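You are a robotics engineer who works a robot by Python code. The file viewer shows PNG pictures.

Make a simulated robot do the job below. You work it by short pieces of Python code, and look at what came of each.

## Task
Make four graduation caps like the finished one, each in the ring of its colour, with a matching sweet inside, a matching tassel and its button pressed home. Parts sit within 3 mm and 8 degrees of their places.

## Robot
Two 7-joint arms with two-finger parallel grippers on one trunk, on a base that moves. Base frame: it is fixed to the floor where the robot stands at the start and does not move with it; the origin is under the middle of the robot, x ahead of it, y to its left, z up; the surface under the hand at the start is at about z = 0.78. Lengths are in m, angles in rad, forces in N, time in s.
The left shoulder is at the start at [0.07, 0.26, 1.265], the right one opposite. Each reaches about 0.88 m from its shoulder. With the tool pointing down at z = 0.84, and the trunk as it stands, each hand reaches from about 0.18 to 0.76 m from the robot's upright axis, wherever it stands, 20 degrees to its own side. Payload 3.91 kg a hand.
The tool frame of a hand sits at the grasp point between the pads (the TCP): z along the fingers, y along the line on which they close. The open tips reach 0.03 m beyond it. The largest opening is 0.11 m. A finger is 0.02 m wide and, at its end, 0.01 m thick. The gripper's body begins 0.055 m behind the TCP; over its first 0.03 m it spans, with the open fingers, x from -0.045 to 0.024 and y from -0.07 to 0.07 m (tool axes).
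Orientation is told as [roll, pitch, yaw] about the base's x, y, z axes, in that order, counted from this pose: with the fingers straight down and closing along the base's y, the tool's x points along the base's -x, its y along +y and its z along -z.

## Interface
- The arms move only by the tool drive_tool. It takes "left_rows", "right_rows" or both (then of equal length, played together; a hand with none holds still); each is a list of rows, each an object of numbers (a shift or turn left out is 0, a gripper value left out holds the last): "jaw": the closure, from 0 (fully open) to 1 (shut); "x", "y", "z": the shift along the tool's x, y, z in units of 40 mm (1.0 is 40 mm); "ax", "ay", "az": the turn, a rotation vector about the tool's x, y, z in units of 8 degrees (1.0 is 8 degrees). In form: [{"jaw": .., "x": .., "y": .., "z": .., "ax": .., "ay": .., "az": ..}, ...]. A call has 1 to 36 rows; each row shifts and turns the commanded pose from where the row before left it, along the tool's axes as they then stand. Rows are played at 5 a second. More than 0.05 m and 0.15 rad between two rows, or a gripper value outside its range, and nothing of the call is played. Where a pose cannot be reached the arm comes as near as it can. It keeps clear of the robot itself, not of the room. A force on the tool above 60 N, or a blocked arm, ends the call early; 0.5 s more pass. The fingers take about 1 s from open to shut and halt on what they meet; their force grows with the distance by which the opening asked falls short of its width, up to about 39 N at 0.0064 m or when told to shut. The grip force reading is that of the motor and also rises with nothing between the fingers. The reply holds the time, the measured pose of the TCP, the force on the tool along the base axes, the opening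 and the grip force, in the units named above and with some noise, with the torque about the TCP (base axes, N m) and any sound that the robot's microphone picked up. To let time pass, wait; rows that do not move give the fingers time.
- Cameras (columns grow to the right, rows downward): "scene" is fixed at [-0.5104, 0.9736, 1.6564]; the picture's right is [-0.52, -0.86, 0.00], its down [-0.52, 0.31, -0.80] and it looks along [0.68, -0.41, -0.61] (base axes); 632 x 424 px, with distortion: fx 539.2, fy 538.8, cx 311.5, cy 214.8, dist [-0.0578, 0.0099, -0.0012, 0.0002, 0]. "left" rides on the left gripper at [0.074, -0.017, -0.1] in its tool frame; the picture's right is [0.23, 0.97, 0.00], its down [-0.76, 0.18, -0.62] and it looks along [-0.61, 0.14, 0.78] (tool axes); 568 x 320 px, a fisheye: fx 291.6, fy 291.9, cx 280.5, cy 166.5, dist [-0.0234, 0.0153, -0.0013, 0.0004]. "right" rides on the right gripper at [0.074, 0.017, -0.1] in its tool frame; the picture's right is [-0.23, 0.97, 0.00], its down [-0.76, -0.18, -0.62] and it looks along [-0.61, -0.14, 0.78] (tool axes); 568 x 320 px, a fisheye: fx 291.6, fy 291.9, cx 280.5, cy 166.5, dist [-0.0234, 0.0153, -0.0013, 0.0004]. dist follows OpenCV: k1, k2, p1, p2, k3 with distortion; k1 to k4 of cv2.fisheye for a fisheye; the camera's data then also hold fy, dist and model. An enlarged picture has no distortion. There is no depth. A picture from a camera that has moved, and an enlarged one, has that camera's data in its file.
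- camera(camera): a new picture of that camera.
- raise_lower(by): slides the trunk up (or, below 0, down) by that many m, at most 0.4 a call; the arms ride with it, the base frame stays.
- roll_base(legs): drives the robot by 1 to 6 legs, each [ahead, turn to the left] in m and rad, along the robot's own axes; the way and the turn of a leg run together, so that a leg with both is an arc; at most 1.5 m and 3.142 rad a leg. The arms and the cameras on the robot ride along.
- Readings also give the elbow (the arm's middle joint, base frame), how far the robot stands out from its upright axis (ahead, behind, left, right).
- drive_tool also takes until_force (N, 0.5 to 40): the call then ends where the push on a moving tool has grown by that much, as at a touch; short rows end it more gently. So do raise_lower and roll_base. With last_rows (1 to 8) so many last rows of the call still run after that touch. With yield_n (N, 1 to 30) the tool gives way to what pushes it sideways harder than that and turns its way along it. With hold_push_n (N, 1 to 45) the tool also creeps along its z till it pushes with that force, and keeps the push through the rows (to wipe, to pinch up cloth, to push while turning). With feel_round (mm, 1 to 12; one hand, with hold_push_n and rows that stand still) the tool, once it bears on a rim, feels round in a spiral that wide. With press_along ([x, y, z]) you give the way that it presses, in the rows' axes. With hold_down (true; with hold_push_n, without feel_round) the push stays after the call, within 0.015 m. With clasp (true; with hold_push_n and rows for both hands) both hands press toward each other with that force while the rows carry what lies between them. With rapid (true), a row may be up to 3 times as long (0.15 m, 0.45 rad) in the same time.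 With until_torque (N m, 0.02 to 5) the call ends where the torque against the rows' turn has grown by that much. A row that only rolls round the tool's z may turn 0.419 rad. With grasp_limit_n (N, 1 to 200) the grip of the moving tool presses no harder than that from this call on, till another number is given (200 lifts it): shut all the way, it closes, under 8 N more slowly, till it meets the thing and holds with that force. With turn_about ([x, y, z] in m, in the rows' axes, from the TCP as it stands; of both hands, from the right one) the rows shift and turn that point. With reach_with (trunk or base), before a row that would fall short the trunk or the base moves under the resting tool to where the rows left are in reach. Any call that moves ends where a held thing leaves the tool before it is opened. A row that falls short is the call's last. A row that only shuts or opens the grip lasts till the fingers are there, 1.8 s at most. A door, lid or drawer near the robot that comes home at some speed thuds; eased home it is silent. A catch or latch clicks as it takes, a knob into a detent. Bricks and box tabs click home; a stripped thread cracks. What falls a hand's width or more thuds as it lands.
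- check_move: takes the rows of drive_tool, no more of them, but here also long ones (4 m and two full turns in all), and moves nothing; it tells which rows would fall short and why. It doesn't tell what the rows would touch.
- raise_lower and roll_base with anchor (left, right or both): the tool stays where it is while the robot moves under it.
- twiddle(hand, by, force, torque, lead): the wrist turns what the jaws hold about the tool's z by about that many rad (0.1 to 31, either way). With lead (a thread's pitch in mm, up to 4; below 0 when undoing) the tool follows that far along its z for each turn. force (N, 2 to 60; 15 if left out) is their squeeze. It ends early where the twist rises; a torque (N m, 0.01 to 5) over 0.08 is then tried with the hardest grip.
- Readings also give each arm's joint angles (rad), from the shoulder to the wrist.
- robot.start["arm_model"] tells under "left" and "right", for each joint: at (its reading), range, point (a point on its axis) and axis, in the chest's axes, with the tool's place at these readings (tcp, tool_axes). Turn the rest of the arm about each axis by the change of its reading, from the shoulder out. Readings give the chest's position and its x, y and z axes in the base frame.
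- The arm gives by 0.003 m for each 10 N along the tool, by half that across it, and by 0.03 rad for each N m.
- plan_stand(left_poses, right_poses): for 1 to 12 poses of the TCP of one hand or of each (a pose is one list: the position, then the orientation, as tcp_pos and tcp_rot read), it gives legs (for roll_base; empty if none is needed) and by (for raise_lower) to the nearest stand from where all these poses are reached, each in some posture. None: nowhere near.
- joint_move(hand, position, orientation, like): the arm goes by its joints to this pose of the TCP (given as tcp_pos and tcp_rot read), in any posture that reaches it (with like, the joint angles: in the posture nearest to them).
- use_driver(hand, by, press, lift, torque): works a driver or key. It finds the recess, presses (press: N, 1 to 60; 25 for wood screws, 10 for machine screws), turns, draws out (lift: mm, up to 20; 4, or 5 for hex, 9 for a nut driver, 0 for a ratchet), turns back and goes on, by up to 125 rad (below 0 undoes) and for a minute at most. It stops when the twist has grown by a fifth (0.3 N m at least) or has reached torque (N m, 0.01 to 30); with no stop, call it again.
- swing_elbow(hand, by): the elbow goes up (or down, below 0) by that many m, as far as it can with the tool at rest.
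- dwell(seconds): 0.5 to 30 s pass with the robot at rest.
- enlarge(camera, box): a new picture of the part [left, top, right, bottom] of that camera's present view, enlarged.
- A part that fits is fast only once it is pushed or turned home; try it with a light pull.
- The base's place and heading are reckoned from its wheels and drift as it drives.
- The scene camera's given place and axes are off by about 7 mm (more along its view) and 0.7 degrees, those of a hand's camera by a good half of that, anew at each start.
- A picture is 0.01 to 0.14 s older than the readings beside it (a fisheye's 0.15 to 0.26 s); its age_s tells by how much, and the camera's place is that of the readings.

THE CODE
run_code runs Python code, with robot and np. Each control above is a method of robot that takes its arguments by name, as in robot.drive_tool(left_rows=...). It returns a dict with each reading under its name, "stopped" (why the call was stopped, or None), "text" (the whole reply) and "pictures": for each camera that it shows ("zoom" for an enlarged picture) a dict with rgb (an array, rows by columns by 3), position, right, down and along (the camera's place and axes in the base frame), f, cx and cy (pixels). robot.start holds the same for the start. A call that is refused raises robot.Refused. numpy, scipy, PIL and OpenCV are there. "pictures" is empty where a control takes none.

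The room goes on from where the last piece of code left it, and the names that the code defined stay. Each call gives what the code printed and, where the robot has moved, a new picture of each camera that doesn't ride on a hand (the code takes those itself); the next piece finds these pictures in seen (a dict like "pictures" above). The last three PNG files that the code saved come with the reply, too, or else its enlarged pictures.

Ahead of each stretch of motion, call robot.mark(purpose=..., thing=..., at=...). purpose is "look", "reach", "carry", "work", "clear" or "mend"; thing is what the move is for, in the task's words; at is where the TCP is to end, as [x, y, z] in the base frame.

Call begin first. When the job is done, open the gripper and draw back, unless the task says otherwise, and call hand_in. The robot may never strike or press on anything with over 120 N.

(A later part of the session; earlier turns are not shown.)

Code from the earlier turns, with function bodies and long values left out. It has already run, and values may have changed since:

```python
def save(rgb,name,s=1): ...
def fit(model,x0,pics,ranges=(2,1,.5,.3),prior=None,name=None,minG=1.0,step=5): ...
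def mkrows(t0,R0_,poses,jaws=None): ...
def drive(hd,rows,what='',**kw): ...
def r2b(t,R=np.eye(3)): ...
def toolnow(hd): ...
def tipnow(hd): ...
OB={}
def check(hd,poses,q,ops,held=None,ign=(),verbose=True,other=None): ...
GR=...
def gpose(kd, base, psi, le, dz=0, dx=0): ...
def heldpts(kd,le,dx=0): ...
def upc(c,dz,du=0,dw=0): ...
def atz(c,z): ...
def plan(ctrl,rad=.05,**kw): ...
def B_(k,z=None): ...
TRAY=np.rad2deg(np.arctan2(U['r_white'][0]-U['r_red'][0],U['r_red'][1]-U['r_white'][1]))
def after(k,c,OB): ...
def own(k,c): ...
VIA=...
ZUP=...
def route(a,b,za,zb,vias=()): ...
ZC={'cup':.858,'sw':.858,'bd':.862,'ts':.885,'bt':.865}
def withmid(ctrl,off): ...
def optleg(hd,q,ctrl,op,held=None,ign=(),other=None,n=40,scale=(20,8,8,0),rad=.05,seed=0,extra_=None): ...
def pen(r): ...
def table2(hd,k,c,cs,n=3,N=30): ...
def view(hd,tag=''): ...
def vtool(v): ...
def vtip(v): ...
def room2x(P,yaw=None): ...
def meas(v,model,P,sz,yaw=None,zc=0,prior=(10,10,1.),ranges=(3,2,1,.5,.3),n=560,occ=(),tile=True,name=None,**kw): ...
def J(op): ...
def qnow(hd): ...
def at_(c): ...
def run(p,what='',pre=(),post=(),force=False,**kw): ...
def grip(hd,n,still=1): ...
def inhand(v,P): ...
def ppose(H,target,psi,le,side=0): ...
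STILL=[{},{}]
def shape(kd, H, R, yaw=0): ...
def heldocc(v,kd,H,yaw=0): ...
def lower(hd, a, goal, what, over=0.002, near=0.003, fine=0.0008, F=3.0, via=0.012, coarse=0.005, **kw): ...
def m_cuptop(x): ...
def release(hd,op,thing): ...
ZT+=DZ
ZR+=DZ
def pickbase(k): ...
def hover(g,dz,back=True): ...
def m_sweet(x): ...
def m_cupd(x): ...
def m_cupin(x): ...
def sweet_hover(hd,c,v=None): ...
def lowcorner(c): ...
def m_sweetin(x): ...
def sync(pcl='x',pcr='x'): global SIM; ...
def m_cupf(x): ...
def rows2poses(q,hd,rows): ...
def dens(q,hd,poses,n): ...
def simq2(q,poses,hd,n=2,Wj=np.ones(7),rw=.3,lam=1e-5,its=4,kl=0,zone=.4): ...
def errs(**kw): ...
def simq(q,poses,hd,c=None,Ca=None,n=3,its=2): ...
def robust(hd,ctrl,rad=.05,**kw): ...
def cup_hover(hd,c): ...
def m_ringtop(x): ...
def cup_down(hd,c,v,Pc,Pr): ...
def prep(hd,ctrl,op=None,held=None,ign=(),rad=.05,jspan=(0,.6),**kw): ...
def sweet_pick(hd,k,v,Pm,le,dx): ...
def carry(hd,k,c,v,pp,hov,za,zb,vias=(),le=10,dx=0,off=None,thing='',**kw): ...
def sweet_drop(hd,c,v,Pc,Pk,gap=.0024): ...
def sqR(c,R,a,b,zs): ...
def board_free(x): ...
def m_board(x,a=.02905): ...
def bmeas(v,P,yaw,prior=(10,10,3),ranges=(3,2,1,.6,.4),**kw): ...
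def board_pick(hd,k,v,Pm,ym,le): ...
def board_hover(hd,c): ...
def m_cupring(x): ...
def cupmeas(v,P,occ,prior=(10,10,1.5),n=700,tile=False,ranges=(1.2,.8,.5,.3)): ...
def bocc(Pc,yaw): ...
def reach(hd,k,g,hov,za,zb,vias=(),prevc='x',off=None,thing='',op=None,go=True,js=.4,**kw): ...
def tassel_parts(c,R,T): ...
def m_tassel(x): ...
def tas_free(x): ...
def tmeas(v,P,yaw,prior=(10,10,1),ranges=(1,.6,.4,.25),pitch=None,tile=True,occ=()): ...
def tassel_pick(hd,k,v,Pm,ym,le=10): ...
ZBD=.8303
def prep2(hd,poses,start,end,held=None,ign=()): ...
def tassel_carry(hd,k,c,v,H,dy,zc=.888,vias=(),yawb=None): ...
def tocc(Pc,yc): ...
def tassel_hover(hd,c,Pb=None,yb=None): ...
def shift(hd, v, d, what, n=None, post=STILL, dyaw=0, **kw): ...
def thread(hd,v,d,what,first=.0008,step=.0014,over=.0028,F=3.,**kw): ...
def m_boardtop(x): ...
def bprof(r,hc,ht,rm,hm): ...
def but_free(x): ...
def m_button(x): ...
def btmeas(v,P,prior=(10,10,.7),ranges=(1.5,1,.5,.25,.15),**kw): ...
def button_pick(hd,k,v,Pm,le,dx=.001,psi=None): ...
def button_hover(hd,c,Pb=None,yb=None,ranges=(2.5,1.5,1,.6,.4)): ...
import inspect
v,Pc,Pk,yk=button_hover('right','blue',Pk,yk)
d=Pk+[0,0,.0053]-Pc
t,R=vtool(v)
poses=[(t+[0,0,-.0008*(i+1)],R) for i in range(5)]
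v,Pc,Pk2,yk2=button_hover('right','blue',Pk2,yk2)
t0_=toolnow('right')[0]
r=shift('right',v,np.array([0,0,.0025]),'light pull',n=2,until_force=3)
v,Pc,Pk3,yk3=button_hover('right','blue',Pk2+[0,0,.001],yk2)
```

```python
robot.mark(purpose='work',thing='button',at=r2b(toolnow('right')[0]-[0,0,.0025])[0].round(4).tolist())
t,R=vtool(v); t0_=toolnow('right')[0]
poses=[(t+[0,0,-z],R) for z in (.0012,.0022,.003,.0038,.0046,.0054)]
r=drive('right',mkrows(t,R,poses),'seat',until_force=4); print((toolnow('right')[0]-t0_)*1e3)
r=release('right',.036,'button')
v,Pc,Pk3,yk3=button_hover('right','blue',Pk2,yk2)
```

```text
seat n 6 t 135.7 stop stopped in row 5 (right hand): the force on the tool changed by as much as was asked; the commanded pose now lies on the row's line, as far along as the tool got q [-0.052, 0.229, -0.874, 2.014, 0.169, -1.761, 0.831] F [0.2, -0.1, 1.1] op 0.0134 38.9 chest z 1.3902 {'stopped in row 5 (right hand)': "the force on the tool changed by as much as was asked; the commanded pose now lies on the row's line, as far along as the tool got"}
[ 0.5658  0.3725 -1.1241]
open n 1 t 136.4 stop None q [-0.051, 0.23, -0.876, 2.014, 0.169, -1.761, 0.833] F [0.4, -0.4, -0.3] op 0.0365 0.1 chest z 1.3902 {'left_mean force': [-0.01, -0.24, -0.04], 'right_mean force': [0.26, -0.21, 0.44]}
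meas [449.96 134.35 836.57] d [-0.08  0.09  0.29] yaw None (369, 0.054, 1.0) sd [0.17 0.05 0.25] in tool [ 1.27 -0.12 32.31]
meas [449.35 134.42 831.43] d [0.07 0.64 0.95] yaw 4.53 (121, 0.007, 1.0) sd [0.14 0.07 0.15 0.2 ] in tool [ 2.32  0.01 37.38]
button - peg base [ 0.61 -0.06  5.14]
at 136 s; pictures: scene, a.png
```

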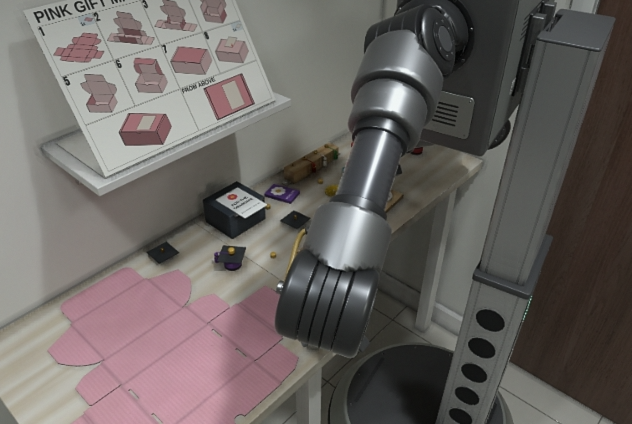

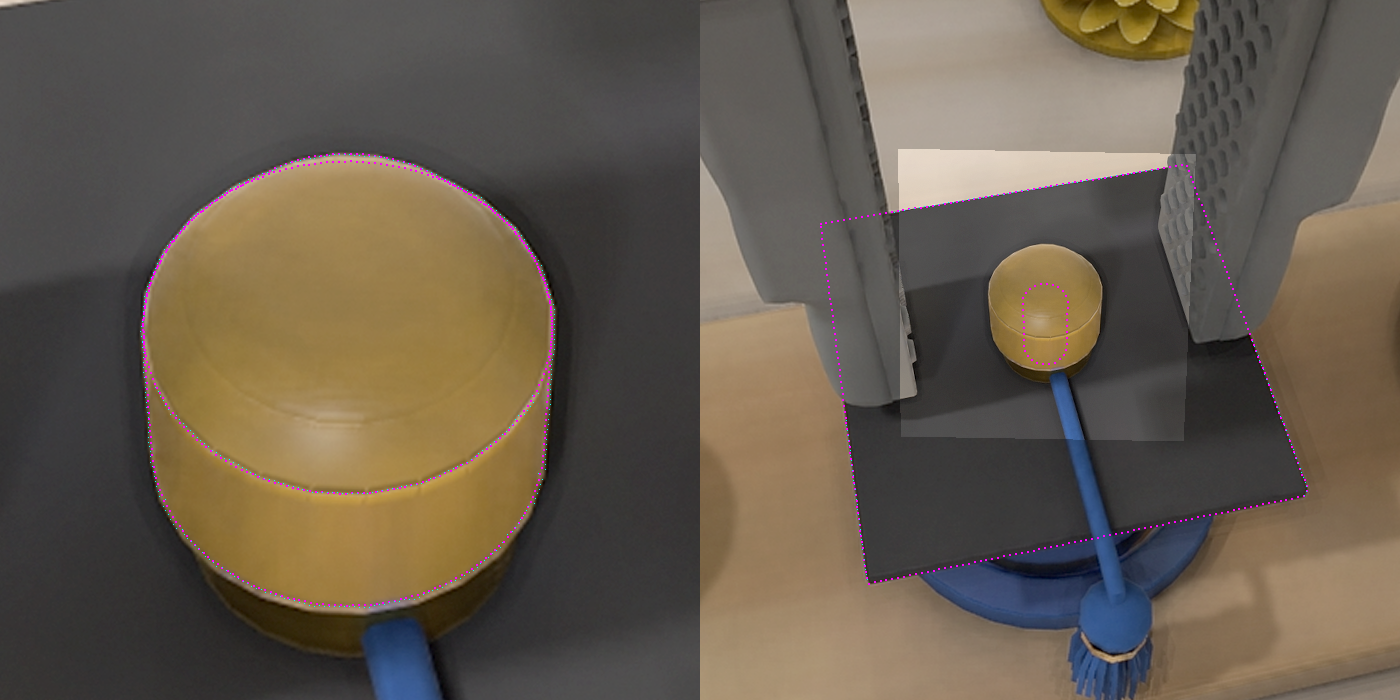

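```python
after('bt3','blue',OB); sync('x','blue')
print(tipnow('right'),qnow('right'),GR,ZC,ZUP,VIA, sep='\n'); print({k:(o[0],np.round(o[1],3),o[2],round(o[3],3)) for k,o in OB.items()})
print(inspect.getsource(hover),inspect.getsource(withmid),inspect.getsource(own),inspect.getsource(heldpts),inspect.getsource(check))
for psi,le in ((0,10),(20,10),(10,15)):
    g=gpose('sw',pickbase('sw_red'),psi,le,dx=.002); hov=hover(g,.03)
    try: p=reach('right','sw_red',g,hov,.862,.85,prevc='blue',go=False)
    except AssertionError: print('fail')
```

```text
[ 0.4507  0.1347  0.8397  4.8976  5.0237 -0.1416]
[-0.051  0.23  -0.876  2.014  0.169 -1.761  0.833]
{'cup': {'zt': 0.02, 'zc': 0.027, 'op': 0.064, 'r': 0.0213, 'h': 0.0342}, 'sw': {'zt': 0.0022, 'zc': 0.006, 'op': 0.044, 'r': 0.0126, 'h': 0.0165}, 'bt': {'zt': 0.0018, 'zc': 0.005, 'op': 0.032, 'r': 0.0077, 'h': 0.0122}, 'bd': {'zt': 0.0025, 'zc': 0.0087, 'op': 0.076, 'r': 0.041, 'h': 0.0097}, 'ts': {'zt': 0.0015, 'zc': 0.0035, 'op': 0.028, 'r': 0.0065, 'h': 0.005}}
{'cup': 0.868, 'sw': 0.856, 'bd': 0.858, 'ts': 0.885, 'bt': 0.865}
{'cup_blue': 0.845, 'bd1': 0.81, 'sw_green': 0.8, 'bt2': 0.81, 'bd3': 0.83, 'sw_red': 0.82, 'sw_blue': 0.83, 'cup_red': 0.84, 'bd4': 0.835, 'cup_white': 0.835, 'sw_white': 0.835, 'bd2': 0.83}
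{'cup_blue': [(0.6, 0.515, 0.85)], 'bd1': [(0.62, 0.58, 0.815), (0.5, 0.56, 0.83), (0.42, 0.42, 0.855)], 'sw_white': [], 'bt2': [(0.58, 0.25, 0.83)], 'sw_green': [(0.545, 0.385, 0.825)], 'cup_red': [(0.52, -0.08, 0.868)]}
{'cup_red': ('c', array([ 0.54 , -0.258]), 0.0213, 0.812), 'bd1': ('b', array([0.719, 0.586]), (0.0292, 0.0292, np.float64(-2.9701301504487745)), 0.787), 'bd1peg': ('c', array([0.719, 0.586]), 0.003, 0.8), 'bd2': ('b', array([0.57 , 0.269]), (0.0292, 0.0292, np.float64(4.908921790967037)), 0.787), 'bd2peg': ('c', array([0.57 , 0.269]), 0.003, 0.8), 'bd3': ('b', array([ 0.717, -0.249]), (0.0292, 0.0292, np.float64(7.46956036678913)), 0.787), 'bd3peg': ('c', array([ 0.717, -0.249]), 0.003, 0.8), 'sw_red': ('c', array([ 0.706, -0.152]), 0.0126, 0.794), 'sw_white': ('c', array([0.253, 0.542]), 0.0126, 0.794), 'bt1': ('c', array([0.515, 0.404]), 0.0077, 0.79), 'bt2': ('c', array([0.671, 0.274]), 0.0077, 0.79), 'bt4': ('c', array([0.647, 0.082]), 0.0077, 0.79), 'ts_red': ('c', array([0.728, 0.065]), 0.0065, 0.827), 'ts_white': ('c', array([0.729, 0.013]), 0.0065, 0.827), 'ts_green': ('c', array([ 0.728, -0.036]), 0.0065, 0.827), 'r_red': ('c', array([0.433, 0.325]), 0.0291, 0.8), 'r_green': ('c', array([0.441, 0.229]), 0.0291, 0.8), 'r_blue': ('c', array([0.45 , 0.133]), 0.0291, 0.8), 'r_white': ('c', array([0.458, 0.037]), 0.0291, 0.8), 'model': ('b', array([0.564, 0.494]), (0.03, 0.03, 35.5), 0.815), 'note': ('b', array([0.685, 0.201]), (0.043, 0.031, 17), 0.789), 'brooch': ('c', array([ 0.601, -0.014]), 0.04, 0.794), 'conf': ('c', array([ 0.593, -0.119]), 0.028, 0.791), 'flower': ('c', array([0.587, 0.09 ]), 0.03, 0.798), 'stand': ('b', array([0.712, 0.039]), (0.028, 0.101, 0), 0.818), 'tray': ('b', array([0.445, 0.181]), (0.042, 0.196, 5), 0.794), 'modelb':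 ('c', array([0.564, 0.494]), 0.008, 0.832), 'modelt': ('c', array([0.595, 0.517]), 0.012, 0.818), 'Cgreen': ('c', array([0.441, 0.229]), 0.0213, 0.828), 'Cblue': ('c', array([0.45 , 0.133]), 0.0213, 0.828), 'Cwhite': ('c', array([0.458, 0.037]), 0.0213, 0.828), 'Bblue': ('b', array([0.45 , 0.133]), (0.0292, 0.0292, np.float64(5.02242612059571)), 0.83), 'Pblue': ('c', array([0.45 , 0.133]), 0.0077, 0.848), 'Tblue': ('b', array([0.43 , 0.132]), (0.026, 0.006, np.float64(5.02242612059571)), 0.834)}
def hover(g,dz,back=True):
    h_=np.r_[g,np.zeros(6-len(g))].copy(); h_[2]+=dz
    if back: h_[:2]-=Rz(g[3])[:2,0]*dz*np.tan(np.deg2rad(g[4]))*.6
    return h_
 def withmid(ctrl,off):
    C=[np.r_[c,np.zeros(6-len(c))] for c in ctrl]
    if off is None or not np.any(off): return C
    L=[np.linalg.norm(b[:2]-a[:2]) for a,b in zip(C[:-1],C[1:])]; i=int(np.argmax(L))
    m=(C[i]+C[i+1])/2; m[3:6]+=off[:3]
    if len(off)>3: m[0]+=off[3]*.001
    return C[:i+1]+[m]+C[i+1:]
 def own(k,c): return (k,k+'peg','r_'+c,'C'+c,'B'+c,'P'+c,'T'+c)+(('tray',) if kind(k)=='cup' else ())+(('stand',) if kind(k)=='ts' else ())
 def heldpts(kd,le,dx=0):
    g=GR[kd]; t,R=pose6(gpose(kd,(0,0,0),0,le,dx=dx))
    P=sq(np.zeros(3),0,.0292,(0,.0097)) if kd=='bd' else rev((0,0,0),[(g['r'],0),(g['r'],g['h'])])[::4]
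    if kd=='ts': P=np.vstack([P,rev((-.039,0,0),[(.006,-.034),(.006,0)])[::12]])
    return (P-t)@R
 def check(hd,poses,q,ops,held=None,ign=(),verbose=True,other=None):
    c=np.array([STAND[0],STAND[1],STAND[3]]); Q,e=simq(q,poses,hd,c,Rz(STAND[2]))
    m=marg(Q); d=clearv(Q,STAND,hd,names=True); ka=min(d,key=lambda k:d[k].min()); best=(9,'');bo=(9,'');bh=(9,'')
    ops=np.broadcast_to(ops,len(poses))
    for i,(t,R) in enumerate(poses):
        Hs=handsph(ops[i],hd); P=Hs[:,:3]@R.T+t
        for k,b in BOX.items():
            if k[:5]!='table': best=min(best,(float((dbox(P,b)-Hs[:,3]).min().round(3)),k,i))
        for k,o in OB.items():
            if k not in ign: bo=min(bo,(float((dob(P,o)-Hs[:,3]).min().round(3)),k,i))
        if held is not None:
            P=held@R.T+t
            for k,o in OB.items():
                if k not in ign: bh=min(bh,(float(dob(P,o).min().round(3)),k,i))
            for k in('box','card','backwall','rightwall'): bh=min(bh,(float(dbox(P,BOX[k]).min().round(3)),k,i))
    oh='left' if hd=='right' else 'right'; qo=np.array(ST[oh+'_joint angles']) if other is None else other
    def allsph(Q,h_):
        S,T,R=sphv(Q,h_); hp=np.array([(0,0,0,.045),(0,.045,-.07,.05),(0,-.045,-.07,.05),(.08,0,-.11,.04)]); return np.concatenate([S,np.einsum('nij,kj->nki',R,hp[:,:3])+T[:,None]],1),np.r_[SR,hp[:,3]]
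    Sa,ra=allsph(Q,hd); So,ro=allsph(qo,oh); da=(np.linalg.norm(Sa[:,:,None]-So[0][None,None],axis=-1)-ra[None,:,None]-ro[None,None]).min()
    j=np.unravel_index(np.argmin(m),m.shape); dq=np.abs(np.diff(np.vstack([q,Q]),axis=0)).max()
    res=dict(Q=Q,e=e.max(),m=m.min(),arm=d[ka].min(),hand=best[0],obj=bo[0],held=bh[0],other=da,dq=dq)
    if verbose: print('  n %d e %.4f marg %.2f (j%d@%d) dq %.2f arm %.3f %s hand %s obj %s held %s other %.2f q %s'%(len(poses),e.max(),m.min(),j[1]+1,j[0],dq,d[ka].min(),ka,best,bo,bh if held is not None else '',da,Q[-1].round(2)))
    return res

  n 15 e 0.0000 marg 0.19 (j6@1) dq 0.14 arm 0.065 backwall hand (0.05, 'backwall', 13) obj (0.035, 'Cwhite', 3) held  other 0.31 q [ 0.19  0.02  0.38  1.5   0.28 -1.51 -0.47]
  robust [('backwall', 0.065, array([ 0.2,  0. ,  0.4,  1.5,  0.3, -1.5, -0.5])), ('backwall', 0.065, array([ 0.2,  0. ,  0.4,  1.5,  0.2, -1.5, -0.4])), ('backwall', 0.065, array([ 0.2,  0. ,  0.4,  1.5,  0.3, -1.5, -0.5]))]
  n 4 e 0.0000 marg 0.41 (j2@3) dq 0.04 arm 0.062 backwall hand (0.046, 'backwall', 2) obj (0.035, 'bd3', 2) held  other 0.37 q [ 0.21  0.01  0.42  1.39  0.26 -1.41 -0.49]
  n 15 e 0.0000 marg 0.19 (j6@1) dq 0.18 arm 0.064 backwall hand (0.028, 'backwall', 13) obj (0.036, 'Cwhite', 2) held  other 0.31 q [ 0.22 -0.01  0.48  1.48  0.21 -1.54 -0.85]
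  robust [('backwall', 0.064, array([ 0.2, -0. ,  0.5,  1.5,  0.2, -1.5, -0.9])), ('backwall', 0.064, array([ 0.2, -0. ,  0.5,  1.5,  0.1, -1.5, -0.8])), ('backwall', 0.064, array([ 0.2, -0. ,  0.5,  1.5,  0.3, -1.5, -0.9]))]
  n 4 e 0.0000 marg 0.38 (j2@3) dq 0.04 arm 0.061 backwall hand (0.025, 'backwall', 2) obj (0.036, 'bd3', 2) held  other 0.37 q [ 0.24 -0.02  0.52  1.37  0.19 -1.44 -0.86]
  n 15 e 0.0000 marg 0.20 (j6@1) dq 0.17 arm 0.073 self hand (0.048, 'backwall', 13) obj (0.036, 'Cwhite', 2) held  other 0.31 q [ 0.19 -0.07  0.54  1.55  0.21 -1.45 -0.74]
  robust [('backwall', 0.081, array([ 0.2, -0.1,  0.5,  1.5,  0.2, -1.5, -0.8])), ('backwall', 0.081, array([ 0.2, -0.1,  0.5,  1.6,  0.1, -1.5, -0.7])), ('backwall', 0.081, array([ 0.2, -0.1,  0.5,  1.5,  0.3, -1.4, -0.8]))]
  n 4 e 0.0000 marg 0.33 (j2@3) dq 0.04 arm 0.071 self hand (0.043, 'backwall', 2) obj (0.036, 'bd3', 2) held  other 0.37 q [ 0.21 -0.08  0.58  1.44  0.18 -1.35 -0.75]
at 136 s; pictures: scene
```

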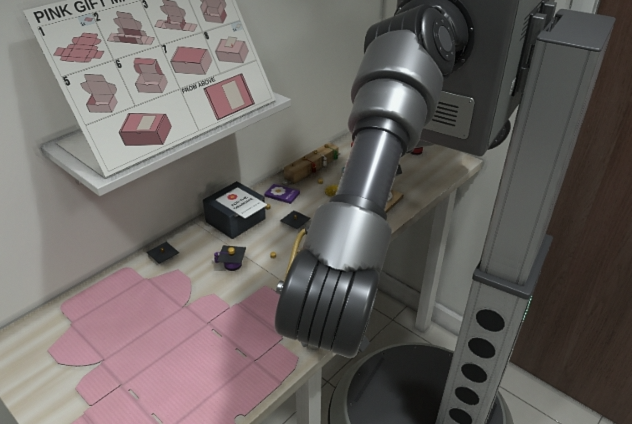

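```python
g=gpose('sw',pickbase('sw_red'),5,10,dx=.002); hov=hover(g,.03)
ctrl=route(tipnow('right'),hov,.868,.845)
ps=plan(ctrl,.05,vmax=.035); print(np.array([t+.03*R[:,2] for t,R in ps[:5]]).round(4))
r1=check('right',ps,qnow('right'),.0365,None,('sw_red',))
r2=check('right',plan([hov,g],vmax=.02),r1['Q'][-1],.044,None,('sw_red',))
gc=gpose('cup',pickbase('cup_red'),5,10); print(gc)
hs=atz(gc,.835); r3=check('right',plan(route(g,hs,.835,.835),.05,vmax=.035),r2['Q'][-1],.025,heldpts('sw',10,.002),('sw_red',))
r4=check('right',plan([hs,gc],vmax=.02),r3['Q'][-1],.064,None,('sw_red','cup_red'))
for p1 in (10,20,30,45):
    pp=gpose('cup',B_('r_red',ZR),p1,10); hv=atz(pp,.84)
    for vias in ([(.52,-.08,.868),(.52,.17,.868)],[(.52,-.08,.875)]):
        r5=check('right',plan(route(gc,hv,.85,.868,vias),.05,vmax=.035),r4['Q'][-1],.043,heldpts('cup',10),own('cup_red','red')+('sw_red',))
```

```text
[[0.4507 0.1346 0.848 ]
 [0.4586 0.1257 0.8618]
 [0.4785 0.1033 0.8653]
 [0.501  0.078  0.8635]
 [0.5235 0.0527 0.8614]]
  n 15 e 0.0000 marg 0.18 (j6@1) dq 0.15 arm 0.065 backwall hand (0.044, 'backwall', 13) obj (0.011, 'Pblue', 0) held  other 0.31 q [ 0.2   0.01  0.4   1.5   0.27 -1.52 -0.57]
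  n 4 e 0.0000 marg 0.40 (j2@3) dq 0.04 arm 0.062 backwall hand (0.041, 'backwall', 2) obj (0.036, 'bd3', 2) held  other 0.37 q [ 0.22 -0.    0.44  1.38  0.25 -1.41 -0.59]
[ 0.5408 -0.2578  0.7978  5.     10.    ]
  n 10 e 0.0000 marg 0.26 (j2@9) dq 0.11 arm 0.053 rightwall hand (0.033, 'rightwall', 9) obj (0.021, 'cup_red', 7) held (0.019, 'cup_red', 7) other 0.37 q [ 0.03 -0.14  0.92  1.9   0.2  -1.69 -1.04]
  n 5 e 0.0000 marg 0.24 (j2@4) dq 0.04 arm 0.053 rightwall hand (0.033, 'rightwall', 0) obj (0.08, 'conf', 3) held  other 0.36 q [ 0.05 -0.16  0.98  1.78  0.2  -1.57 -1.09]
  n 22 e 0.0000 marg 0.21 (j6@17) dq 0.22 arm 0.038 self hand (0.033, 'rightwall', 0) obj (0.038, 'Cgreen', 17) held (0.02, 'Cgreen', 16) other 0.16 q [ 0.2  -0.12 -1.13  1.57 -0.22 -1.7   1.37]
  n 21 e 0.0000 marg 0.18 (j6@16) dq 0.23 arm 0.035 self hand (0.033, 'rightwall', 0) obj (0.023, 'Pblue', 14) held (0.003, 'Pblue', 13) other 0.16 q [ 0.19 -0.13 -1.07  1.57 -0.39 -1.7   1.48]
  n 22 e 0.0000 marg 0.21 (j2@4) dq 0.20 arm 0.040 self hand (0.033, 'rightwall', 0) obj (0.039, 'Cgreen', 17) held (0.02, 'Cgreen', 16) other 0.15 q [ 0.19 -0.11 -1.1   1.59 -0.25 -1.68  1.19]
  n 21 e 0.0000 marg 0.20 (j6@15) dq 0.22 arm 0.037 self hand (0.033, 'rightwall', 0) obj (0.023, 'Pblue', 12) held (0.003, 'Pblue', 13) other 0.15 q [ 0.18 -0.12 -1.05  1.58 -0.41 -1.68  1.31]
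  n 22 e 0.0000 marg 0.20 (j2@4) dq 0.19 arm 0.042 self hand (0.033, 'rightwall', 0) obj (0.04, 'Cgreen', 16) held (0.02, 'Cgreen', 16) other 0.15 q [ 0.17 -0.11 -1.07  1.61 -0.27 -1.65  1.01]
  n 21 e 0.0000 marg 0.20 (j2@4) dq 0.20 arm 0.039 self hand (0.033, 'rightwall', 0) obj (0.022, 'Pblue', 12) held (0.003, 'Pblue', 13) other 0.15 q [ 0.16 -0.12 -1.02  1.6  -0.43 -1.66  1.12]
  n 22 e 0.0000 marg 0.19 (j2@5) dq 0.16 arm 0.039 self hand (0.033, 'rightwall', 0) obj (0.039, 'Cgreen', 16) held (0.02, 'Cgreen', 16) other 0.15 q [ 0.13 -0.11 -1.01  1.62 -0.3  -1.63  0.71]
  n 21 e 0.0000 marg 0.19 (j2@5) dq 0.18 arm 0.039 self hand (0.033, 'rightwall', 0) obj (0.022, 'Pblue', 12) held (0.003, 'Pblue', 13) other 0.15 q [ 0.13 -0.12 -0.97  1.62 -0.45 -1.63  0.82]
at 136 s; pictures: none, as the robot has not moved
```

```python
r=reach('right','sw_red',g,hov,.87,.845,prevc='x',thing='red sweet',js=.3)
v=view('right'); Pm=meas(v,m_sweet,pickbase('sw_red'),.045,zc=.008,prior=(10,10,1),name='a.png')
```

```text
n 15 e 0.0000 marg 0.17 (j6@2) dq 0.16 arm 0.065 backwall hand (0.044, 'backwall', 13) obj (0.011, 'Pblue', 0) held  other 0.31 q [ 0.2   0.01  0.4   1.5   0.27 -1.52 -0.58]
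  robust [('backwall', 0.065, array([ 0.2,  0. ,  0.4,  1.5,  0.3, -1.5, -0.6])), ('backwall', 0.065, array([ 0.2,  0. ,  0.4,  1.5,  0.2, -1.5, -0.5])), ('backwall', 0.065, array([ 0.2,  0. ,  0.4,  1.5,  0.3, -1.5, -0.6]))]
  n 4 e 0.0000 marg 0.40 (j2@3) dq 0.04 arm 0.062 backwall hand (0.041, 'backwall', 2) obj (0.036, 'bd3', 2) held  other 0.37 q [ 0.22 -0.    0.44  1.38  0.25 -1.41 -0.59]
reach n 17 t 139.9 stop None q [0.201, 0.016, 0.403, 1.491, 0.262, -1.518, -0.564] F [0.5, 0.4, 0.5] op 0.0441 0.0 chest z 1.3903 {'left_mean force': [0.15, 0.3, 0.16], 'right_mean force': [0.13, 0.5, 0.19]}
   end err mm [ 0.4 -0.2 -2.3] deg [-0.19 -0.35  0.08] dq vs sim [ 0.    0.   -0.   -0.01 -0.01 -0.    0.02]
meas [ 704.38 -151.35  777.57] d [-1.59  0.27 -0.23] yaw None (205, 0.056, 0.82) sd [0.21 0.06 0.35] in tool [ 6.47  1.51 60.51]
at 140 s; pictures: scene, a.png
```

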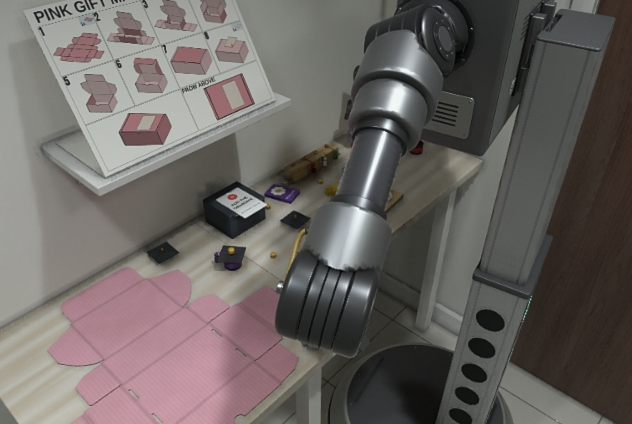

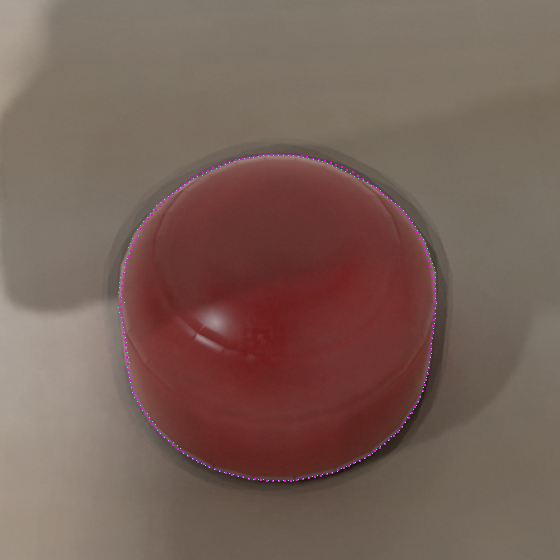

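```python
v,H=sweet_pick('right','sw_red',v,Pm,10,.002); print(H*1e3)
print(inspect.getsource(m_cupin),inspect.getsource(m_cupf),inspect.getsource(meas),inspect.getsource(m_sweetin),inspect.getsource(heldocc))
```

```text
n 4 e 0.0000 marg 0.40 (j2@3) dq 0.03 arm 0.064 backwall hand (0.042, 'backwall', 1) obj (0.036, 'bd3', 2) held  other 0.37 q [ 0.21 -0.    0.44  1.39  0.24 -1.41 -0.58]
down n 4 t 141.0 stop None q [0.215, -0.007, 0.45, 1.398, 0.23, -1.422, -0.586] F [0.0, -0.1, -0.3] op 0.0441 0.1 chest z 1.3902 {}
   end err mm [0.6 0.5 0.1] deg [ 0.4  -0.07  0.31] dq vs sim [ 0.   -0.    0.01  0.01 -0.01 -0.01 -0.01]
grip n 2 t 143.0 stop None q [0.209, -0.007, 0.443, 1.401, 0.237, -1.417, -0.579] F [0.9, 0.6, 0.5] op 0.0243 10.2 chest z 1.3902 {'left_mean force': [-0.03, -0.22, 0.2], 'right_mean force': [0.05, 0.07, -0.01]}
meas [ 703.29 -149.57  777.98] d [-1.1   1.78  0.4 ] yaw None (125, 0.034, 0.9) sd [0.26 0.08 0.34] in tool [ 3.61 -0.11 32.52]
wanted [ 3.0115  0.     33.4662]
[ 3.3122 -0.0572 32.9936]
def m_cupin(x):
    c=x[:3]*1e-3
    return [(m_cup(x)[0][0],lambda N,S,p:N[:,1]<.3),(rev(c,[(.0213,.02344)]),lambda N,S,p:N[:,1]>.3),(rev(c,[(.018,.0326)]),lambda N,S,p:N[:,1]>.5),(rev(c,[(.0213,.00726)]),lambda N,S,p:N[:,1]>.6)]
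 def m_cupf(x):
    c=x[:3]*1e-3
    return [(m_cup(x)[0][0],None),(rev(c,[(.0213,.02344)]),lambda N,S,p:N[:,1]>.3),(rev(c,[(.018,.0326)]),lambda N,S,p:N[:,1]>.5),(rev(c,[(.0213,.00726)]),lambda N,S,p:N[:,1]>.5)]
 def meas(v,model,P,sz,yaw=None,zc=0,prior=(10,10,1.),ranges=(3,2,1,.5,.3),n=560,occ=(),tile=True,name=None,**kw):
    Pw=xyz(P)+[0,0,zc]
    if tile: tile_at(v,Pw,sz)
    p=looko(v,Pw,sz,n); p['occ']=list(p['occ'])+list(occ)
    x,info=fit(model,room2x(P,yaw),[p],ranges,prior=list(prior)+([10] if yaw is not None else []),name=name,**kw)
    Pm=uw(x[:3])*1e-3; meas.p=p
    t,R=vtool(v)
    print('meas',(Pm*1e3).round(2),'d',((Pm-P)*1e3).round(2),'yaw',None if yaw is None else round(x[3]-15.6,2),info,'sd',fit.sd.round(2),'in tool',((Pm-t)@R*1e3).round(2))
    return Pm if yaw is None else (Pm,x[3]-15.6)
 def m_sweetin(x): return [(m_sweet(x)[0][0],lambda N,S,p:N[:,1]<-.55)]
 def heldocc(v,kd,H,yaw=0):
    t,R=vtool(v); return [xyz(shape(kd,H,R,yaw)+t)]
at 143 s; pictures: scene, b.png
```

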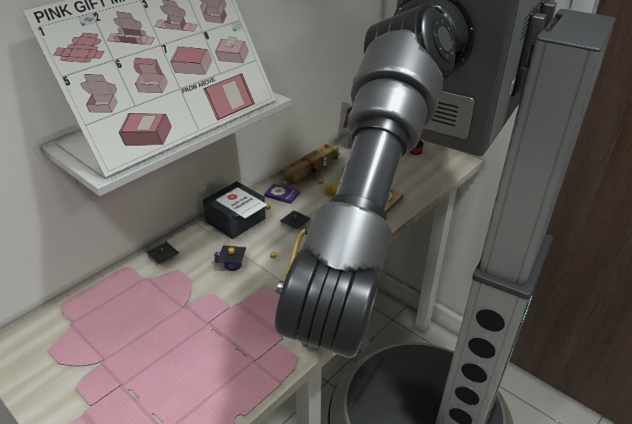

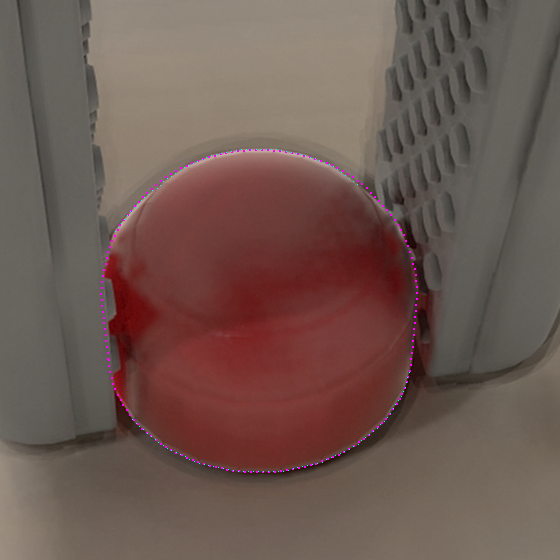

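```python
pp=ppose(H,B_('cup_red',ZT+.0342+.001),5,10); hv=upc(pp,.014)
ctrl=route(vtip(v),hv,.83,hv[2]+.004); 
p=prep('right',ctrl,held=heldpts('sw',10,.002),ign=('sw_red',),vmax=.035); rb=robust('right',ctrl,vmax=.035)
robot.mark(purpose='carry',thing='red sweet',at=at_(pp)); r=run(p,'carry',post=STILL)
v=view('right'); t,R=vtool(v)
Pk=meas(v,m_cupin,B_('cup_red'),.075,zc=.022,occ=heldocc(v,'sw',H),prior=(10,10,3)); i1=fit.ims[0]
Pc=meas(v,m_sweet,t+R@H,.045,zc=.008,prior=(10,10,1),ranges=(1.5,1,.5,.3)); save(np.hstack([i1,fit.ims[0]]),'a.png')
```

```text
n 10 e 0.0000 marg 0.26 (j2@9) dq 0.10 arm 0.053 rightwall hand (0.033, 'rightwall', 9) obj (0.017, 'cup_red', 9) held (0.015, 'cup_red', 9) other 0.37 q [ 0.03 -0.14  0.94  1.88  0.18 -1.67 -1.03]
  robust [('rightwall', 0.053, array([ 0. , -0.1,  0.9,  1.9,  0.2, -1.7, -1. ])), ('rightwall', 0.053, array([ 0. , -0.2,  1. ,  1.9,  0.1, -1.7, -1. ])), ('rightwall', 0.053, array([ 0. , -0.1,  0.9,  1.9,  0.3, -1.7, -1.1]))]
carry n 12 t 145.5 stop None q [0.042, -0.147, 0.951, 1.885, 0.162, -1.676, -1.023] F [0.1, 1.0, 0.4] op 0.0243 10.0 chest z 1.3902 {'left_mean force': [-0.04, 0.1, 0.38], 'right_mean force': [0.13, -0.09, 0.01]}
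   end err mm [ 0.9 -0.9  1. ] deg [ 0.04  0.24 -0.01] dq vs sim [ 0.01 -0.    0.02  0.01 -0.02 -0.01  0.  ]
meas [ 537.13 -255.59  778.26] d [-2.4   2.29  0.46] yaw None (290, 0.04, 0.88) sd [0.16 0.05 0.34] in tool [14.2   3.42 81.17]
meas [ 540.   -259.05  826.91] d [ 0.35 -0.19 -0.7 ] yaw None (126, 0.042, 0.94) sd [0.25 0.08 0.33] in tool [ 3.1  -0.28 33.74]
at 146 s; pictures: scene, a.png
```

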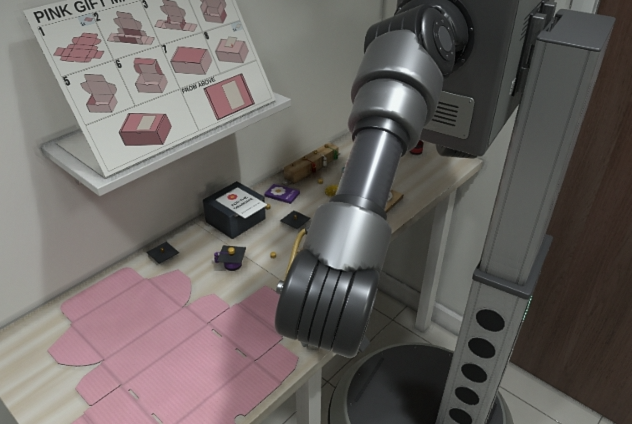

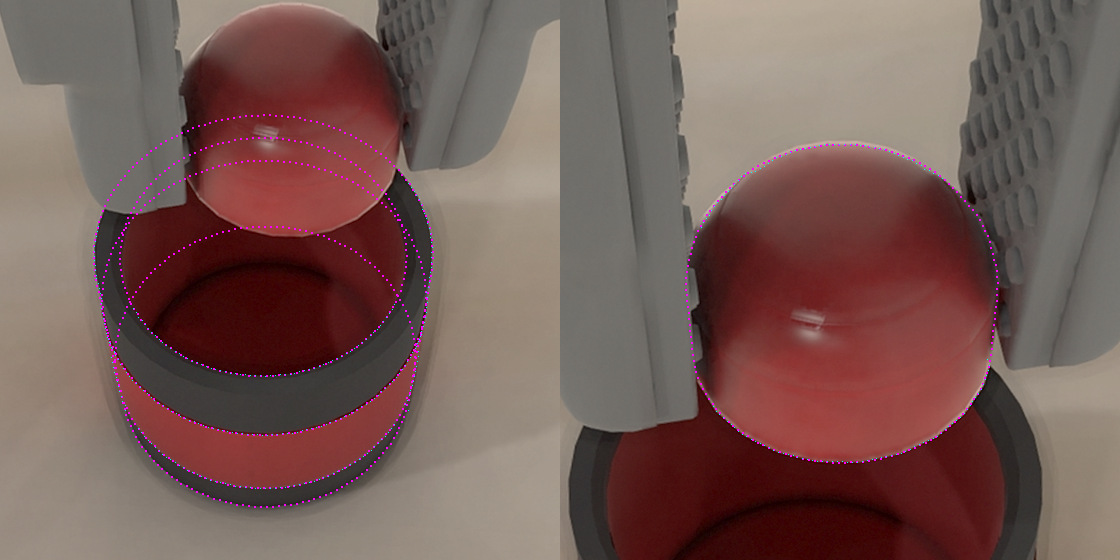

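```python
v=sweet_drop('right','red',v,Pc,Pk)
```

```text
down [ -2.9   3.5 -14.5]
  n 5 e 0.0000 marg 0.24 (j2@4) dq 0.01 arm 0.053 rightwall hand (0.032, 'rightwall', 0) obj (0.099, 'conf', 3) held  other 0.36 q [ 0.04 -0.16  0.96  1.85  0.17 -1.62 -1.04]
lower n 6 t 146.8 stop None q [0.042, -0.166, 0.969, 1.855, 0.161, -1.63, -1.038] F [-0.3, -0.7, 0.0] op 0.0243 10.4 chest z 1.3902 {}
   end err mm [-0.   0.   0.5] deg [-0.01  0.16 -0.04] dq vs sim [ 0.   -0.    0.01  0.01 -0.01 -0.01  0.  ]
let go n 3 t 147.8 stop None q [0.042, -0.166, 0.967, 1.855, 0.161, -1.628, -1.038] F [0.5, 0.2, -0.3] op 0.033 0.1 chest z 1.3902 {'left_mean force': [0.05, 0.0, 0.16], 'right_mean force': [-0.01, 0.16, 0.05]}
meas [ 537.4  -255.13  778.42] d [0.27 0.46 0.16] yaw None (306, 0.039, 0.93) sd [0.1  0.04 0.15] in tool [ 8.5  -0.36 67.47]
gap 2.4047532160245204
meas [ 535.45 -255.05  781.43] d [-1.95  0.08  0.01] yaw None (45, 0.101, 0.78) sd [0.24 0.16 0.3 ] in tool [ 9.86 -0.11 64.16]
sweet-cup [-1.9508  0.0786  3.0101]
at 148 s; pictures: scene, a.png
```

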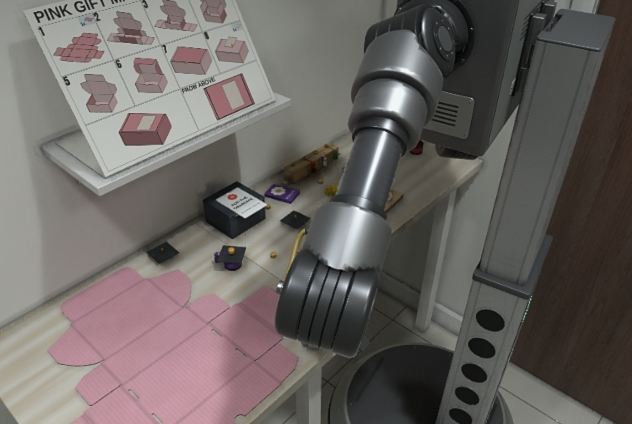

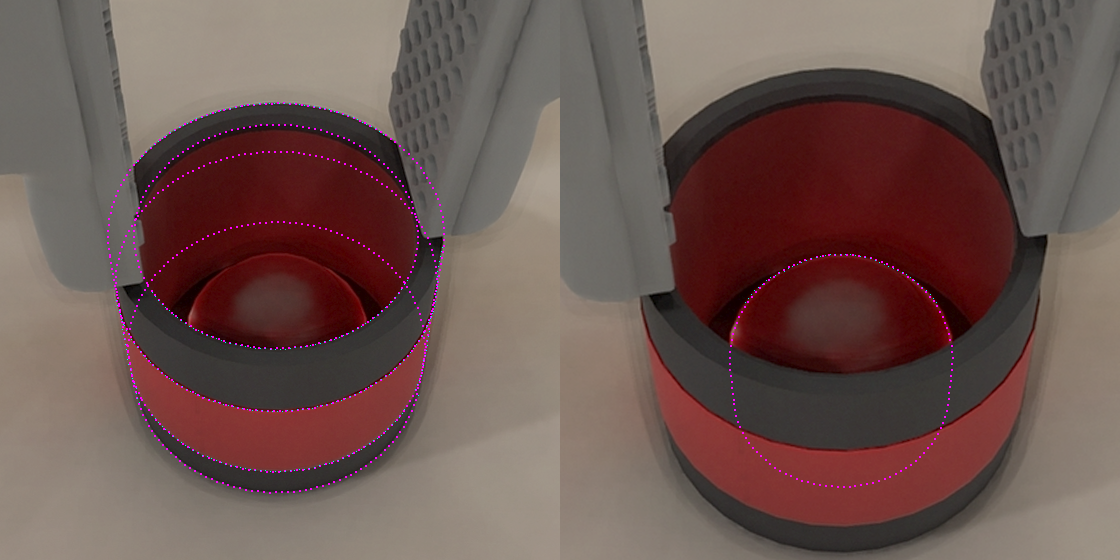

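```python
OB.pop('sw_red',None)
Pm=meas(v,m_cupin,Pk,.075,zc=.022,prior=(10,10,3),ranges=(1.5,1,.5,.3))
a=vtip(v); g=gpose('cup',Pm,a[3],10)
p=prep('right',[a,g],ign=('cup_red',),vmax=.008)
robot.mark(purpose='reach',thing='red cup',at=at_(g))
r=run(p,'down',pre=[{'jaw':J(.062)}],post=[{}],until_force=4); print(r['stopped'])
assert r['stopped'] is None
r=grip('right',12)
v=view('right'); Pc=meas(v,m_cupf,Pm,.07,zc=.017,prior=(10,10,3),ranges=(2,1.5,1,.5,.3),name='a.png'); H=inhand(v,Pc); print(H*1e3)
```

```text
meas [ 537.4  -255.13  778.42] d [0.27 0.46 0.16] yaw None (306, 0.041, 0.93) sd [0.1  0.04 0.15] in tool [ 8.5  -0.36 67.47]
  n 5 e 0.0000 marg 0.23 (j2@4) dq 0.02 arm 0.054 self hand (0.035, 'rightwall', 2) obj (0.092, 'conf', 2) held  other 0.36 q [ 0.05 -0.17  0.99  1.79  0.16 -1.57 -1.06]
down n 7 t 149.9 stop None q [0.049, -0.169, 0.983, 1.792, 0.155, -1.574, -1.051] F [0.0, 0.7, -0.7] op 0.0619 0.1 chest z 1.3902 {}
   end err mm [ 0.8  0.2 -0.2] deg [ 0.03 -0.21  0.16] dq vs sim [-0.    0.   -0.   -0.   -0.01 -0.01  0.01]
None
grip n 2 t 151.9 stop None q [0.049, -0.169, 0.983, 1.796, 0.155, -1.576, -1.051] F [0.0, 0.0, -0.8] op 0.0409 10.0 chest z 1.3902 {'left_mean force': [0.22, -0.02, -0.15], 'right_mean force': [0.02, 0.21, 0.06]}
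meas [ 537.52 -255.02  777.89] d [ 0.12  0.11 -0.53] yaw None (392, 0.03, 0.97) sd [0.08 0.04 0.11] in tool [ 4.51 -0.14 48.88]
[ 4.5101 -0.1411 48.8846]
at 152 s; pictures: scene, a.png
```

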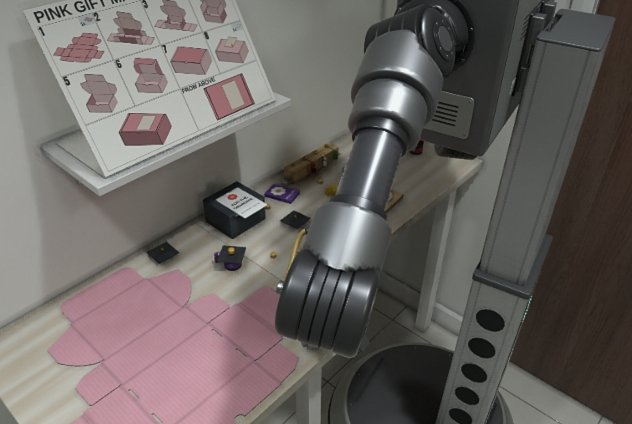

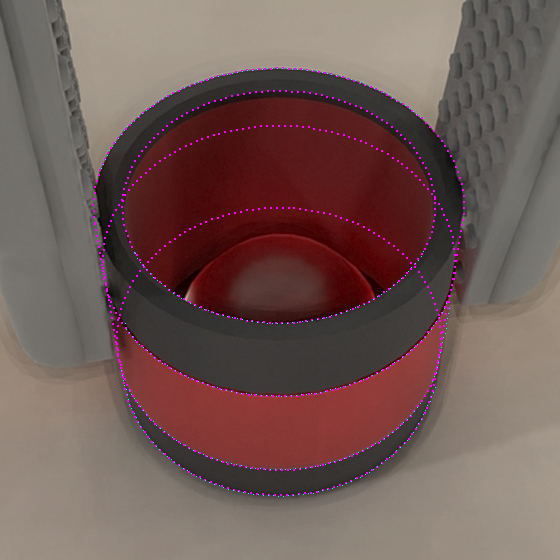

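```python
for p1 in (8,15,25):
    pp=ppose(H,B_('r_red',ZR),p1,10); hv=upc(pp,.022)
    vias=[(.525,-.08,.852),(.53,.15,.855),(.50,.29,.853)]
    ctrl=route(vtip(v),hv,.84,.85,vias)
    r5=check('right',plan(ctrl,.05,vmax=.035),qnow('right'),.043,heldpts('cup',10),own('cup_red','red'))
    robust('right',ctrl,vmax=.035)
    r6=check('right',plan([hv,pp],vmax=.02),r5['Q'][-1],.064,None,own('cup_red','red'))
    for le in (5,10,15):
        gb=gpose('bd',pickbase('bd2'),4.9,le); hb=hover(gb,.03)
        r7=check('right',plan(route(pp,hb,.848,.83)+[gb],.05,vmax=.035),r6['Q'][-1],.076,None,own('bd2','red'))
        pb=gpose('bd',B_('r_red',ZBD-.0097),TRAY,le)
        r8=check('right',plan(route(gb,upc(pb,.02),.83,.855)+[pb],.05,vmax=.035),r7['Q'][-1],.058,heldpts('bd',le),own('bd2','red'))
    print()
```

```text
n 22 e 0.0000 marg 0.20 (j2@4) dq 0.21 arm 0.040 self hand (0.035, 'rightwall', 0) obj (0.037, 'Cgreen', 18) held (0.026, 'Bblue', 12) other 0.16 q [ 0.22 -0.11 -1.19  1.56 -0.05 -1.69  1.29]
  robust [('rightwall', 0.056, array([ 0.2, -0.1, -1.2,  1.6, -0.1, -1.7,  1.3])), ('rightwall', 0.056, array([ 0.2, -0.1, -1.2,  1.6, -0.1, -1.7,  1.3])), ('rightwall', 0.056, array([ 0.2, -0.1, -1.2,  1.6,  0. , -1.7,  1.3]))]
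  n 4 e 0.0000 marg 0.29 (j2@0) dq 0.02 arm 0.040 self hand (0.13, 'shelf', 0) obj (0.028, 'r_green', 3) held  other 0.15 q [ 0.22 -0.11 -1.2   1.49 -0.05 -1.62  1.3 ]
  n 9 e 0.0000 marg 0.27 (j2@6) dq 0.11 arm 0.025 shelf hand (0.018, 'card', 8) obj (0.024, 'Cgreen', 2) held  other 0.15 q [ 0.26 -0.13 -0.72  1.27 -0.12 -1.5   0.95]
  n 9 e 0.0000 marg 0.24 (j2@6) dq 0.09 arm 0.027 shelf hand (0.026, 'card', 0) obj (0.029, 'tray', 8) held (0.027, 'tray', 8) other 0.16 q [ 0.17 -0.15 -1.07  1.5  -0.05 -1.68  1.23]
  n 9 e 0.0000 marg 0.29 (j2@0) dq 0.08 arm 0.035 shelf hand (0.023, 'card', 8) obj (0.023, 'Cgreen', 2) held  other 0.15 q [ 0.27 -0.07 -0.85  1.32 -0.1  -1.45  1.05]
  n 9 e 0.0000 marg 0.26 (j6@6) dq 0.09 arm 0.038 shelf hand (0.031, 'card', 0) obj (0.029, 'tray', 8) held (0.027, 'tray', 8) other 0.15 q [ 0.22 -0.11 -1.21  1.52 -0.03 -1.66  1.33]
  n 9 e 0.0000 marg 0.29 (j2@0) dq 0.08 arm 0.040 self hand (0.03, 'card', 8) obj (0.023, 'Cgreen', 2) held  other 0.15 q [ 0.3  -0.02 -0.99  1.36 -0.07 -1.42  1.16]
  n 9 e 0.0000 marg 0.28 (j6@6) dq 0.09 arm 0.044 self hand (0.037, 'card', 0) obj (0.029, 'tray', 8) held (0.027, 'tray', 8) other 0.14 q [ 0.29 -0.08 -1.35  1.54  0.01 -1.65  1.44]

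  n 22 e 0.0000 marg 0.20 (j2@4) dq 0.20 arm 0.042 self hand (0.035, 'rightwall', 0) obj (0.038, 'Cgreen', 18) held (0.026, 'Bblue', 12) other 0.15 q [ 0.2  -0.11 -1.17  1.57 -0.07 -1.67  1.17]
  robust [('rightwall', 0.056, array([ 0.2, -0.1, -1.2,  1.6, -0.1, -1.7,  1.2])), ('rightwall', 0.056, array([ 0.2, -0.1, -1.2,  1.6, -0.1, -1.7,  1.2])), ('rightwall', 0.056, array([ 0.2, -0.1, -1.2,  1.6, -0. , -1.7,  1.1]))]
  n 4 e 0.0000 marg 0.30 (j2@0) dq 0.02 arm 0.042 self hand (0.13, 'shelf', 0) obj (0.028, 'r_green', 3) held  other 0.15 q [ 0.21 -0.1  -1.19  1.51 -0.07 -1.6   1.18]
  n 9 e 0.0000 marg 0.27 (j2@8) dq 0.10 arm 0.025 shelf hand (0.018, 'card', 8) obj (0.025, 'Cgreen', 1) held  other 0.15 q [ 0.26 -0.13 -0.73  1.28 -0.09 -1.5   0.93]
  n 9 e 0.0000 marg 0.24 (j6@6) dq 0.09 arm 0.027 shelf hand (0.026, 'card', 0) obj (0.029, 'tray', 8) held (0.027, 'tray', 8) other 0.16 q [ 0.17 -0.15 -1.08  1.5  -0.02 -1.68  1.21]
  n 9 e 0.0000 marg 0.30 (j2@0) dq 0.08 arm 0.035 shelf hand (0.023, 'card', 8) obj (0.025, 'Cgreen', 1) held  other 0.15 q [ 0.27 -0.08 -0.85  1.32 -0.07 -1.45  1.02]
  n 9 e 0.0000 marg 0.26 (j6@6) dq 0.09 arm 0.038 shelf hand (0.031, 'card', 0) obj (0.029, 'tray', 8) held (0.027, 'tray', 8) other 0.15 q [ 0.22 -0.11 -1.22  1.52  0.01 -1.66  1.31]
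  n 9 e 0.0000 marg 0.30 (j2@0) dq 0.08 arm 0.042 self hand (0.03, 'card', 8) obj (0.025, 'Cgreen', 1) held  other 0.15 q [ 0.3  -0.02 -0.99  1.36 -0.05 -1.42  1.13]
  n 9 e 0.0000 marg 0.28 (j6@6) dq 0.09 arm 0.045 self hand (0.037, 'card', 0) obj (0.029, 'tray', 8) held (0.027, 'tray', 8) other 0.14 q [ 0.29 -0.08 -1.36  1.54  0.04 -1.65  1.42]

  n 22 e 0.0000 marg 0.19 (j2@4) dq 0.19 arm 0.041 self hand (0.035, 'rightwall', 0) obj (0.037, 'Bblue', 11) held (0.027, 'Bblue', 12) other 0.15 q [ 0.19 -0.1  -1.14  1.59 -0.11 -1.65  1.  ]
  robust [('rightwall', 0.056, array([ 0.2, -0.1, -1.1,  1.6, -0.1, -1.6,  1. ])), ('rightwall', 0.056, array([ 0.2, -0.1, -1.1,  1.6, -0.2, -1.6,  1. ])), ('rightwall', 0.056, array([ 0.2, -0.1, -1.2,  1.6, -0. , -1.6,  1. ]))]
  n 4 e 0.0000 marg 0.30 (j2@0) dq 0.02 arm 0.044 self hand (0.128, 'shelf', 0) obj (0.028, 'r_green', 3) held  other 0.15 q [ 0.19 -0.09 -1.16  1.53 -0.1  -1.58  1.01]
  n 9 e 0.0000 marg 0.27 (j2@8) dq 0.09 arm 0.025 shelf hand (0.018, 'card', 8) obj (0.026, 'tray', 0) held  other 0.15 q [ 0.25 -0.14 -0.73  1.28 -0.05 -1.5   0.89]
  n 9 e 0.0000 marg 0.24 (j6@6) dq 0.09 arm 0.027 shelf hand (0.026, 'card', 0) obj (0.029, 'tray', 8) held (0.027, 'tray', 8) other 0.16 q [ 0.17 -0.15 -1.1   1.5   0.03 -1.68  1.18]
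  n 9 e 0.0000 marg 0.31 (j2@1) dq 0.08 arm 0.035 shelf hand (0.023, 'card', 8) obj (0.026, 'tray', 0) held  other 0.15 q [ 0.26 -0.08 -0.85  1.32 -0.03 -1.46  0.98]
  n 9 e 0.0000 marg 0.26 (j6@6) dq 0.09 arm 0.038 shelf hand (0.031, 'card', 0) obj (0.029, 'tray', 8) held (0.027, 'tray', 8) other 0.15 q [ 0.22 -0.11 -1.23  1.52  0.05 -1.66  1.28]
  n 9 e 0.0000 marg 0.31 (j2@0) dq 0.08 arm 0.045 self hand (0.03, 'card', 8) obj (0.026, 'tray', 0) held  other 0.15 q [ 0.29 -0.02 -0.99  1.36 -0.   -1.42  1.09]
  n 9 e 0.0000 marg 0.28 (j6@6) dq 0.09 arm 0.045 self hand (0.037, 'card', 0) obj (0.029, 'tray', 8) held (0.027, 'tray', 8) other 0.14 q [ 0.29 -0.08 -1.37  1.54  0.09 -1.65  1.38]
at 152 s; pictures: none, as the robot has not moved
```

```python
pp=ppose(H,B_('r_red',ZR),10,10); hv=upc(pp,.022)
r=carry('right','cup_red','red',v,pp,hv,.84,.85,[(.525,-.08,.852),(.53,.15,.855),(.50,.29,.853)],thing='red cup')
v,Pc,Pr=cup_hover('right','red')
```

```text
n 22 e 0.0000 marg 0.20 (j2@4) dq 0.21 arm 0.040 self hand (0.035, 'rightwall', 0) obj (0.038, 'Cgreen', 18) held (0.026, 'Bblue', 12) other 0.15 q [ 0.21 -0.11 -1.18  1.57 -0.06 -1.68  1.26]
  robust [('rightwall', 0.056, array([ 0.2, -0.1, -1.2,  1.6, -0.1, -1.7,  1.3])), ('rightwall', 0.056, array([ 0.2, -0.1, -1.2,  1.6, -0.1, -1.7,  1.3])), ('rightwall', 0.056, array([ 0.2, -0.1, -1.2,  1.6, -0. , -1.7,  1.2]))]
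carry n 24 t 156.8 stop None q [0.215, -0.108, -1.187, 1.573, -0.045, -1.689, 1.246] F [-0.2, 0.6, -0.3] op 0.0409 10.3 chest z 1.3898 {'left_mean force': [-0.18, 0.58, 0.13], 'right_mean force': [0.18, -0.16, -0.06]}
   end err mm [ 2.  -0.3  0.5] deg [0.05 0.13 0.02] dq vs sim [ 0.    0.   -0.    0.01  0.01 -0.   -0.01]
meas [434.76 324.47 815.78] d [-0.05 -0.02  0.01] yaw None (389, 0.049, 0.84) sd [0.08 0.05 0.12] in tool [ 4.56 -0.15 48.86]
meas [433.38 324.54 800.05] d [ 0.83 -0.74  0.25] yaw None (203, 0.035, 0.97) sd [0.09 0.04 0.22] in tool [ 8.66  0.16 64.1 ]
at 157 s; pictures: scene, a.png
```

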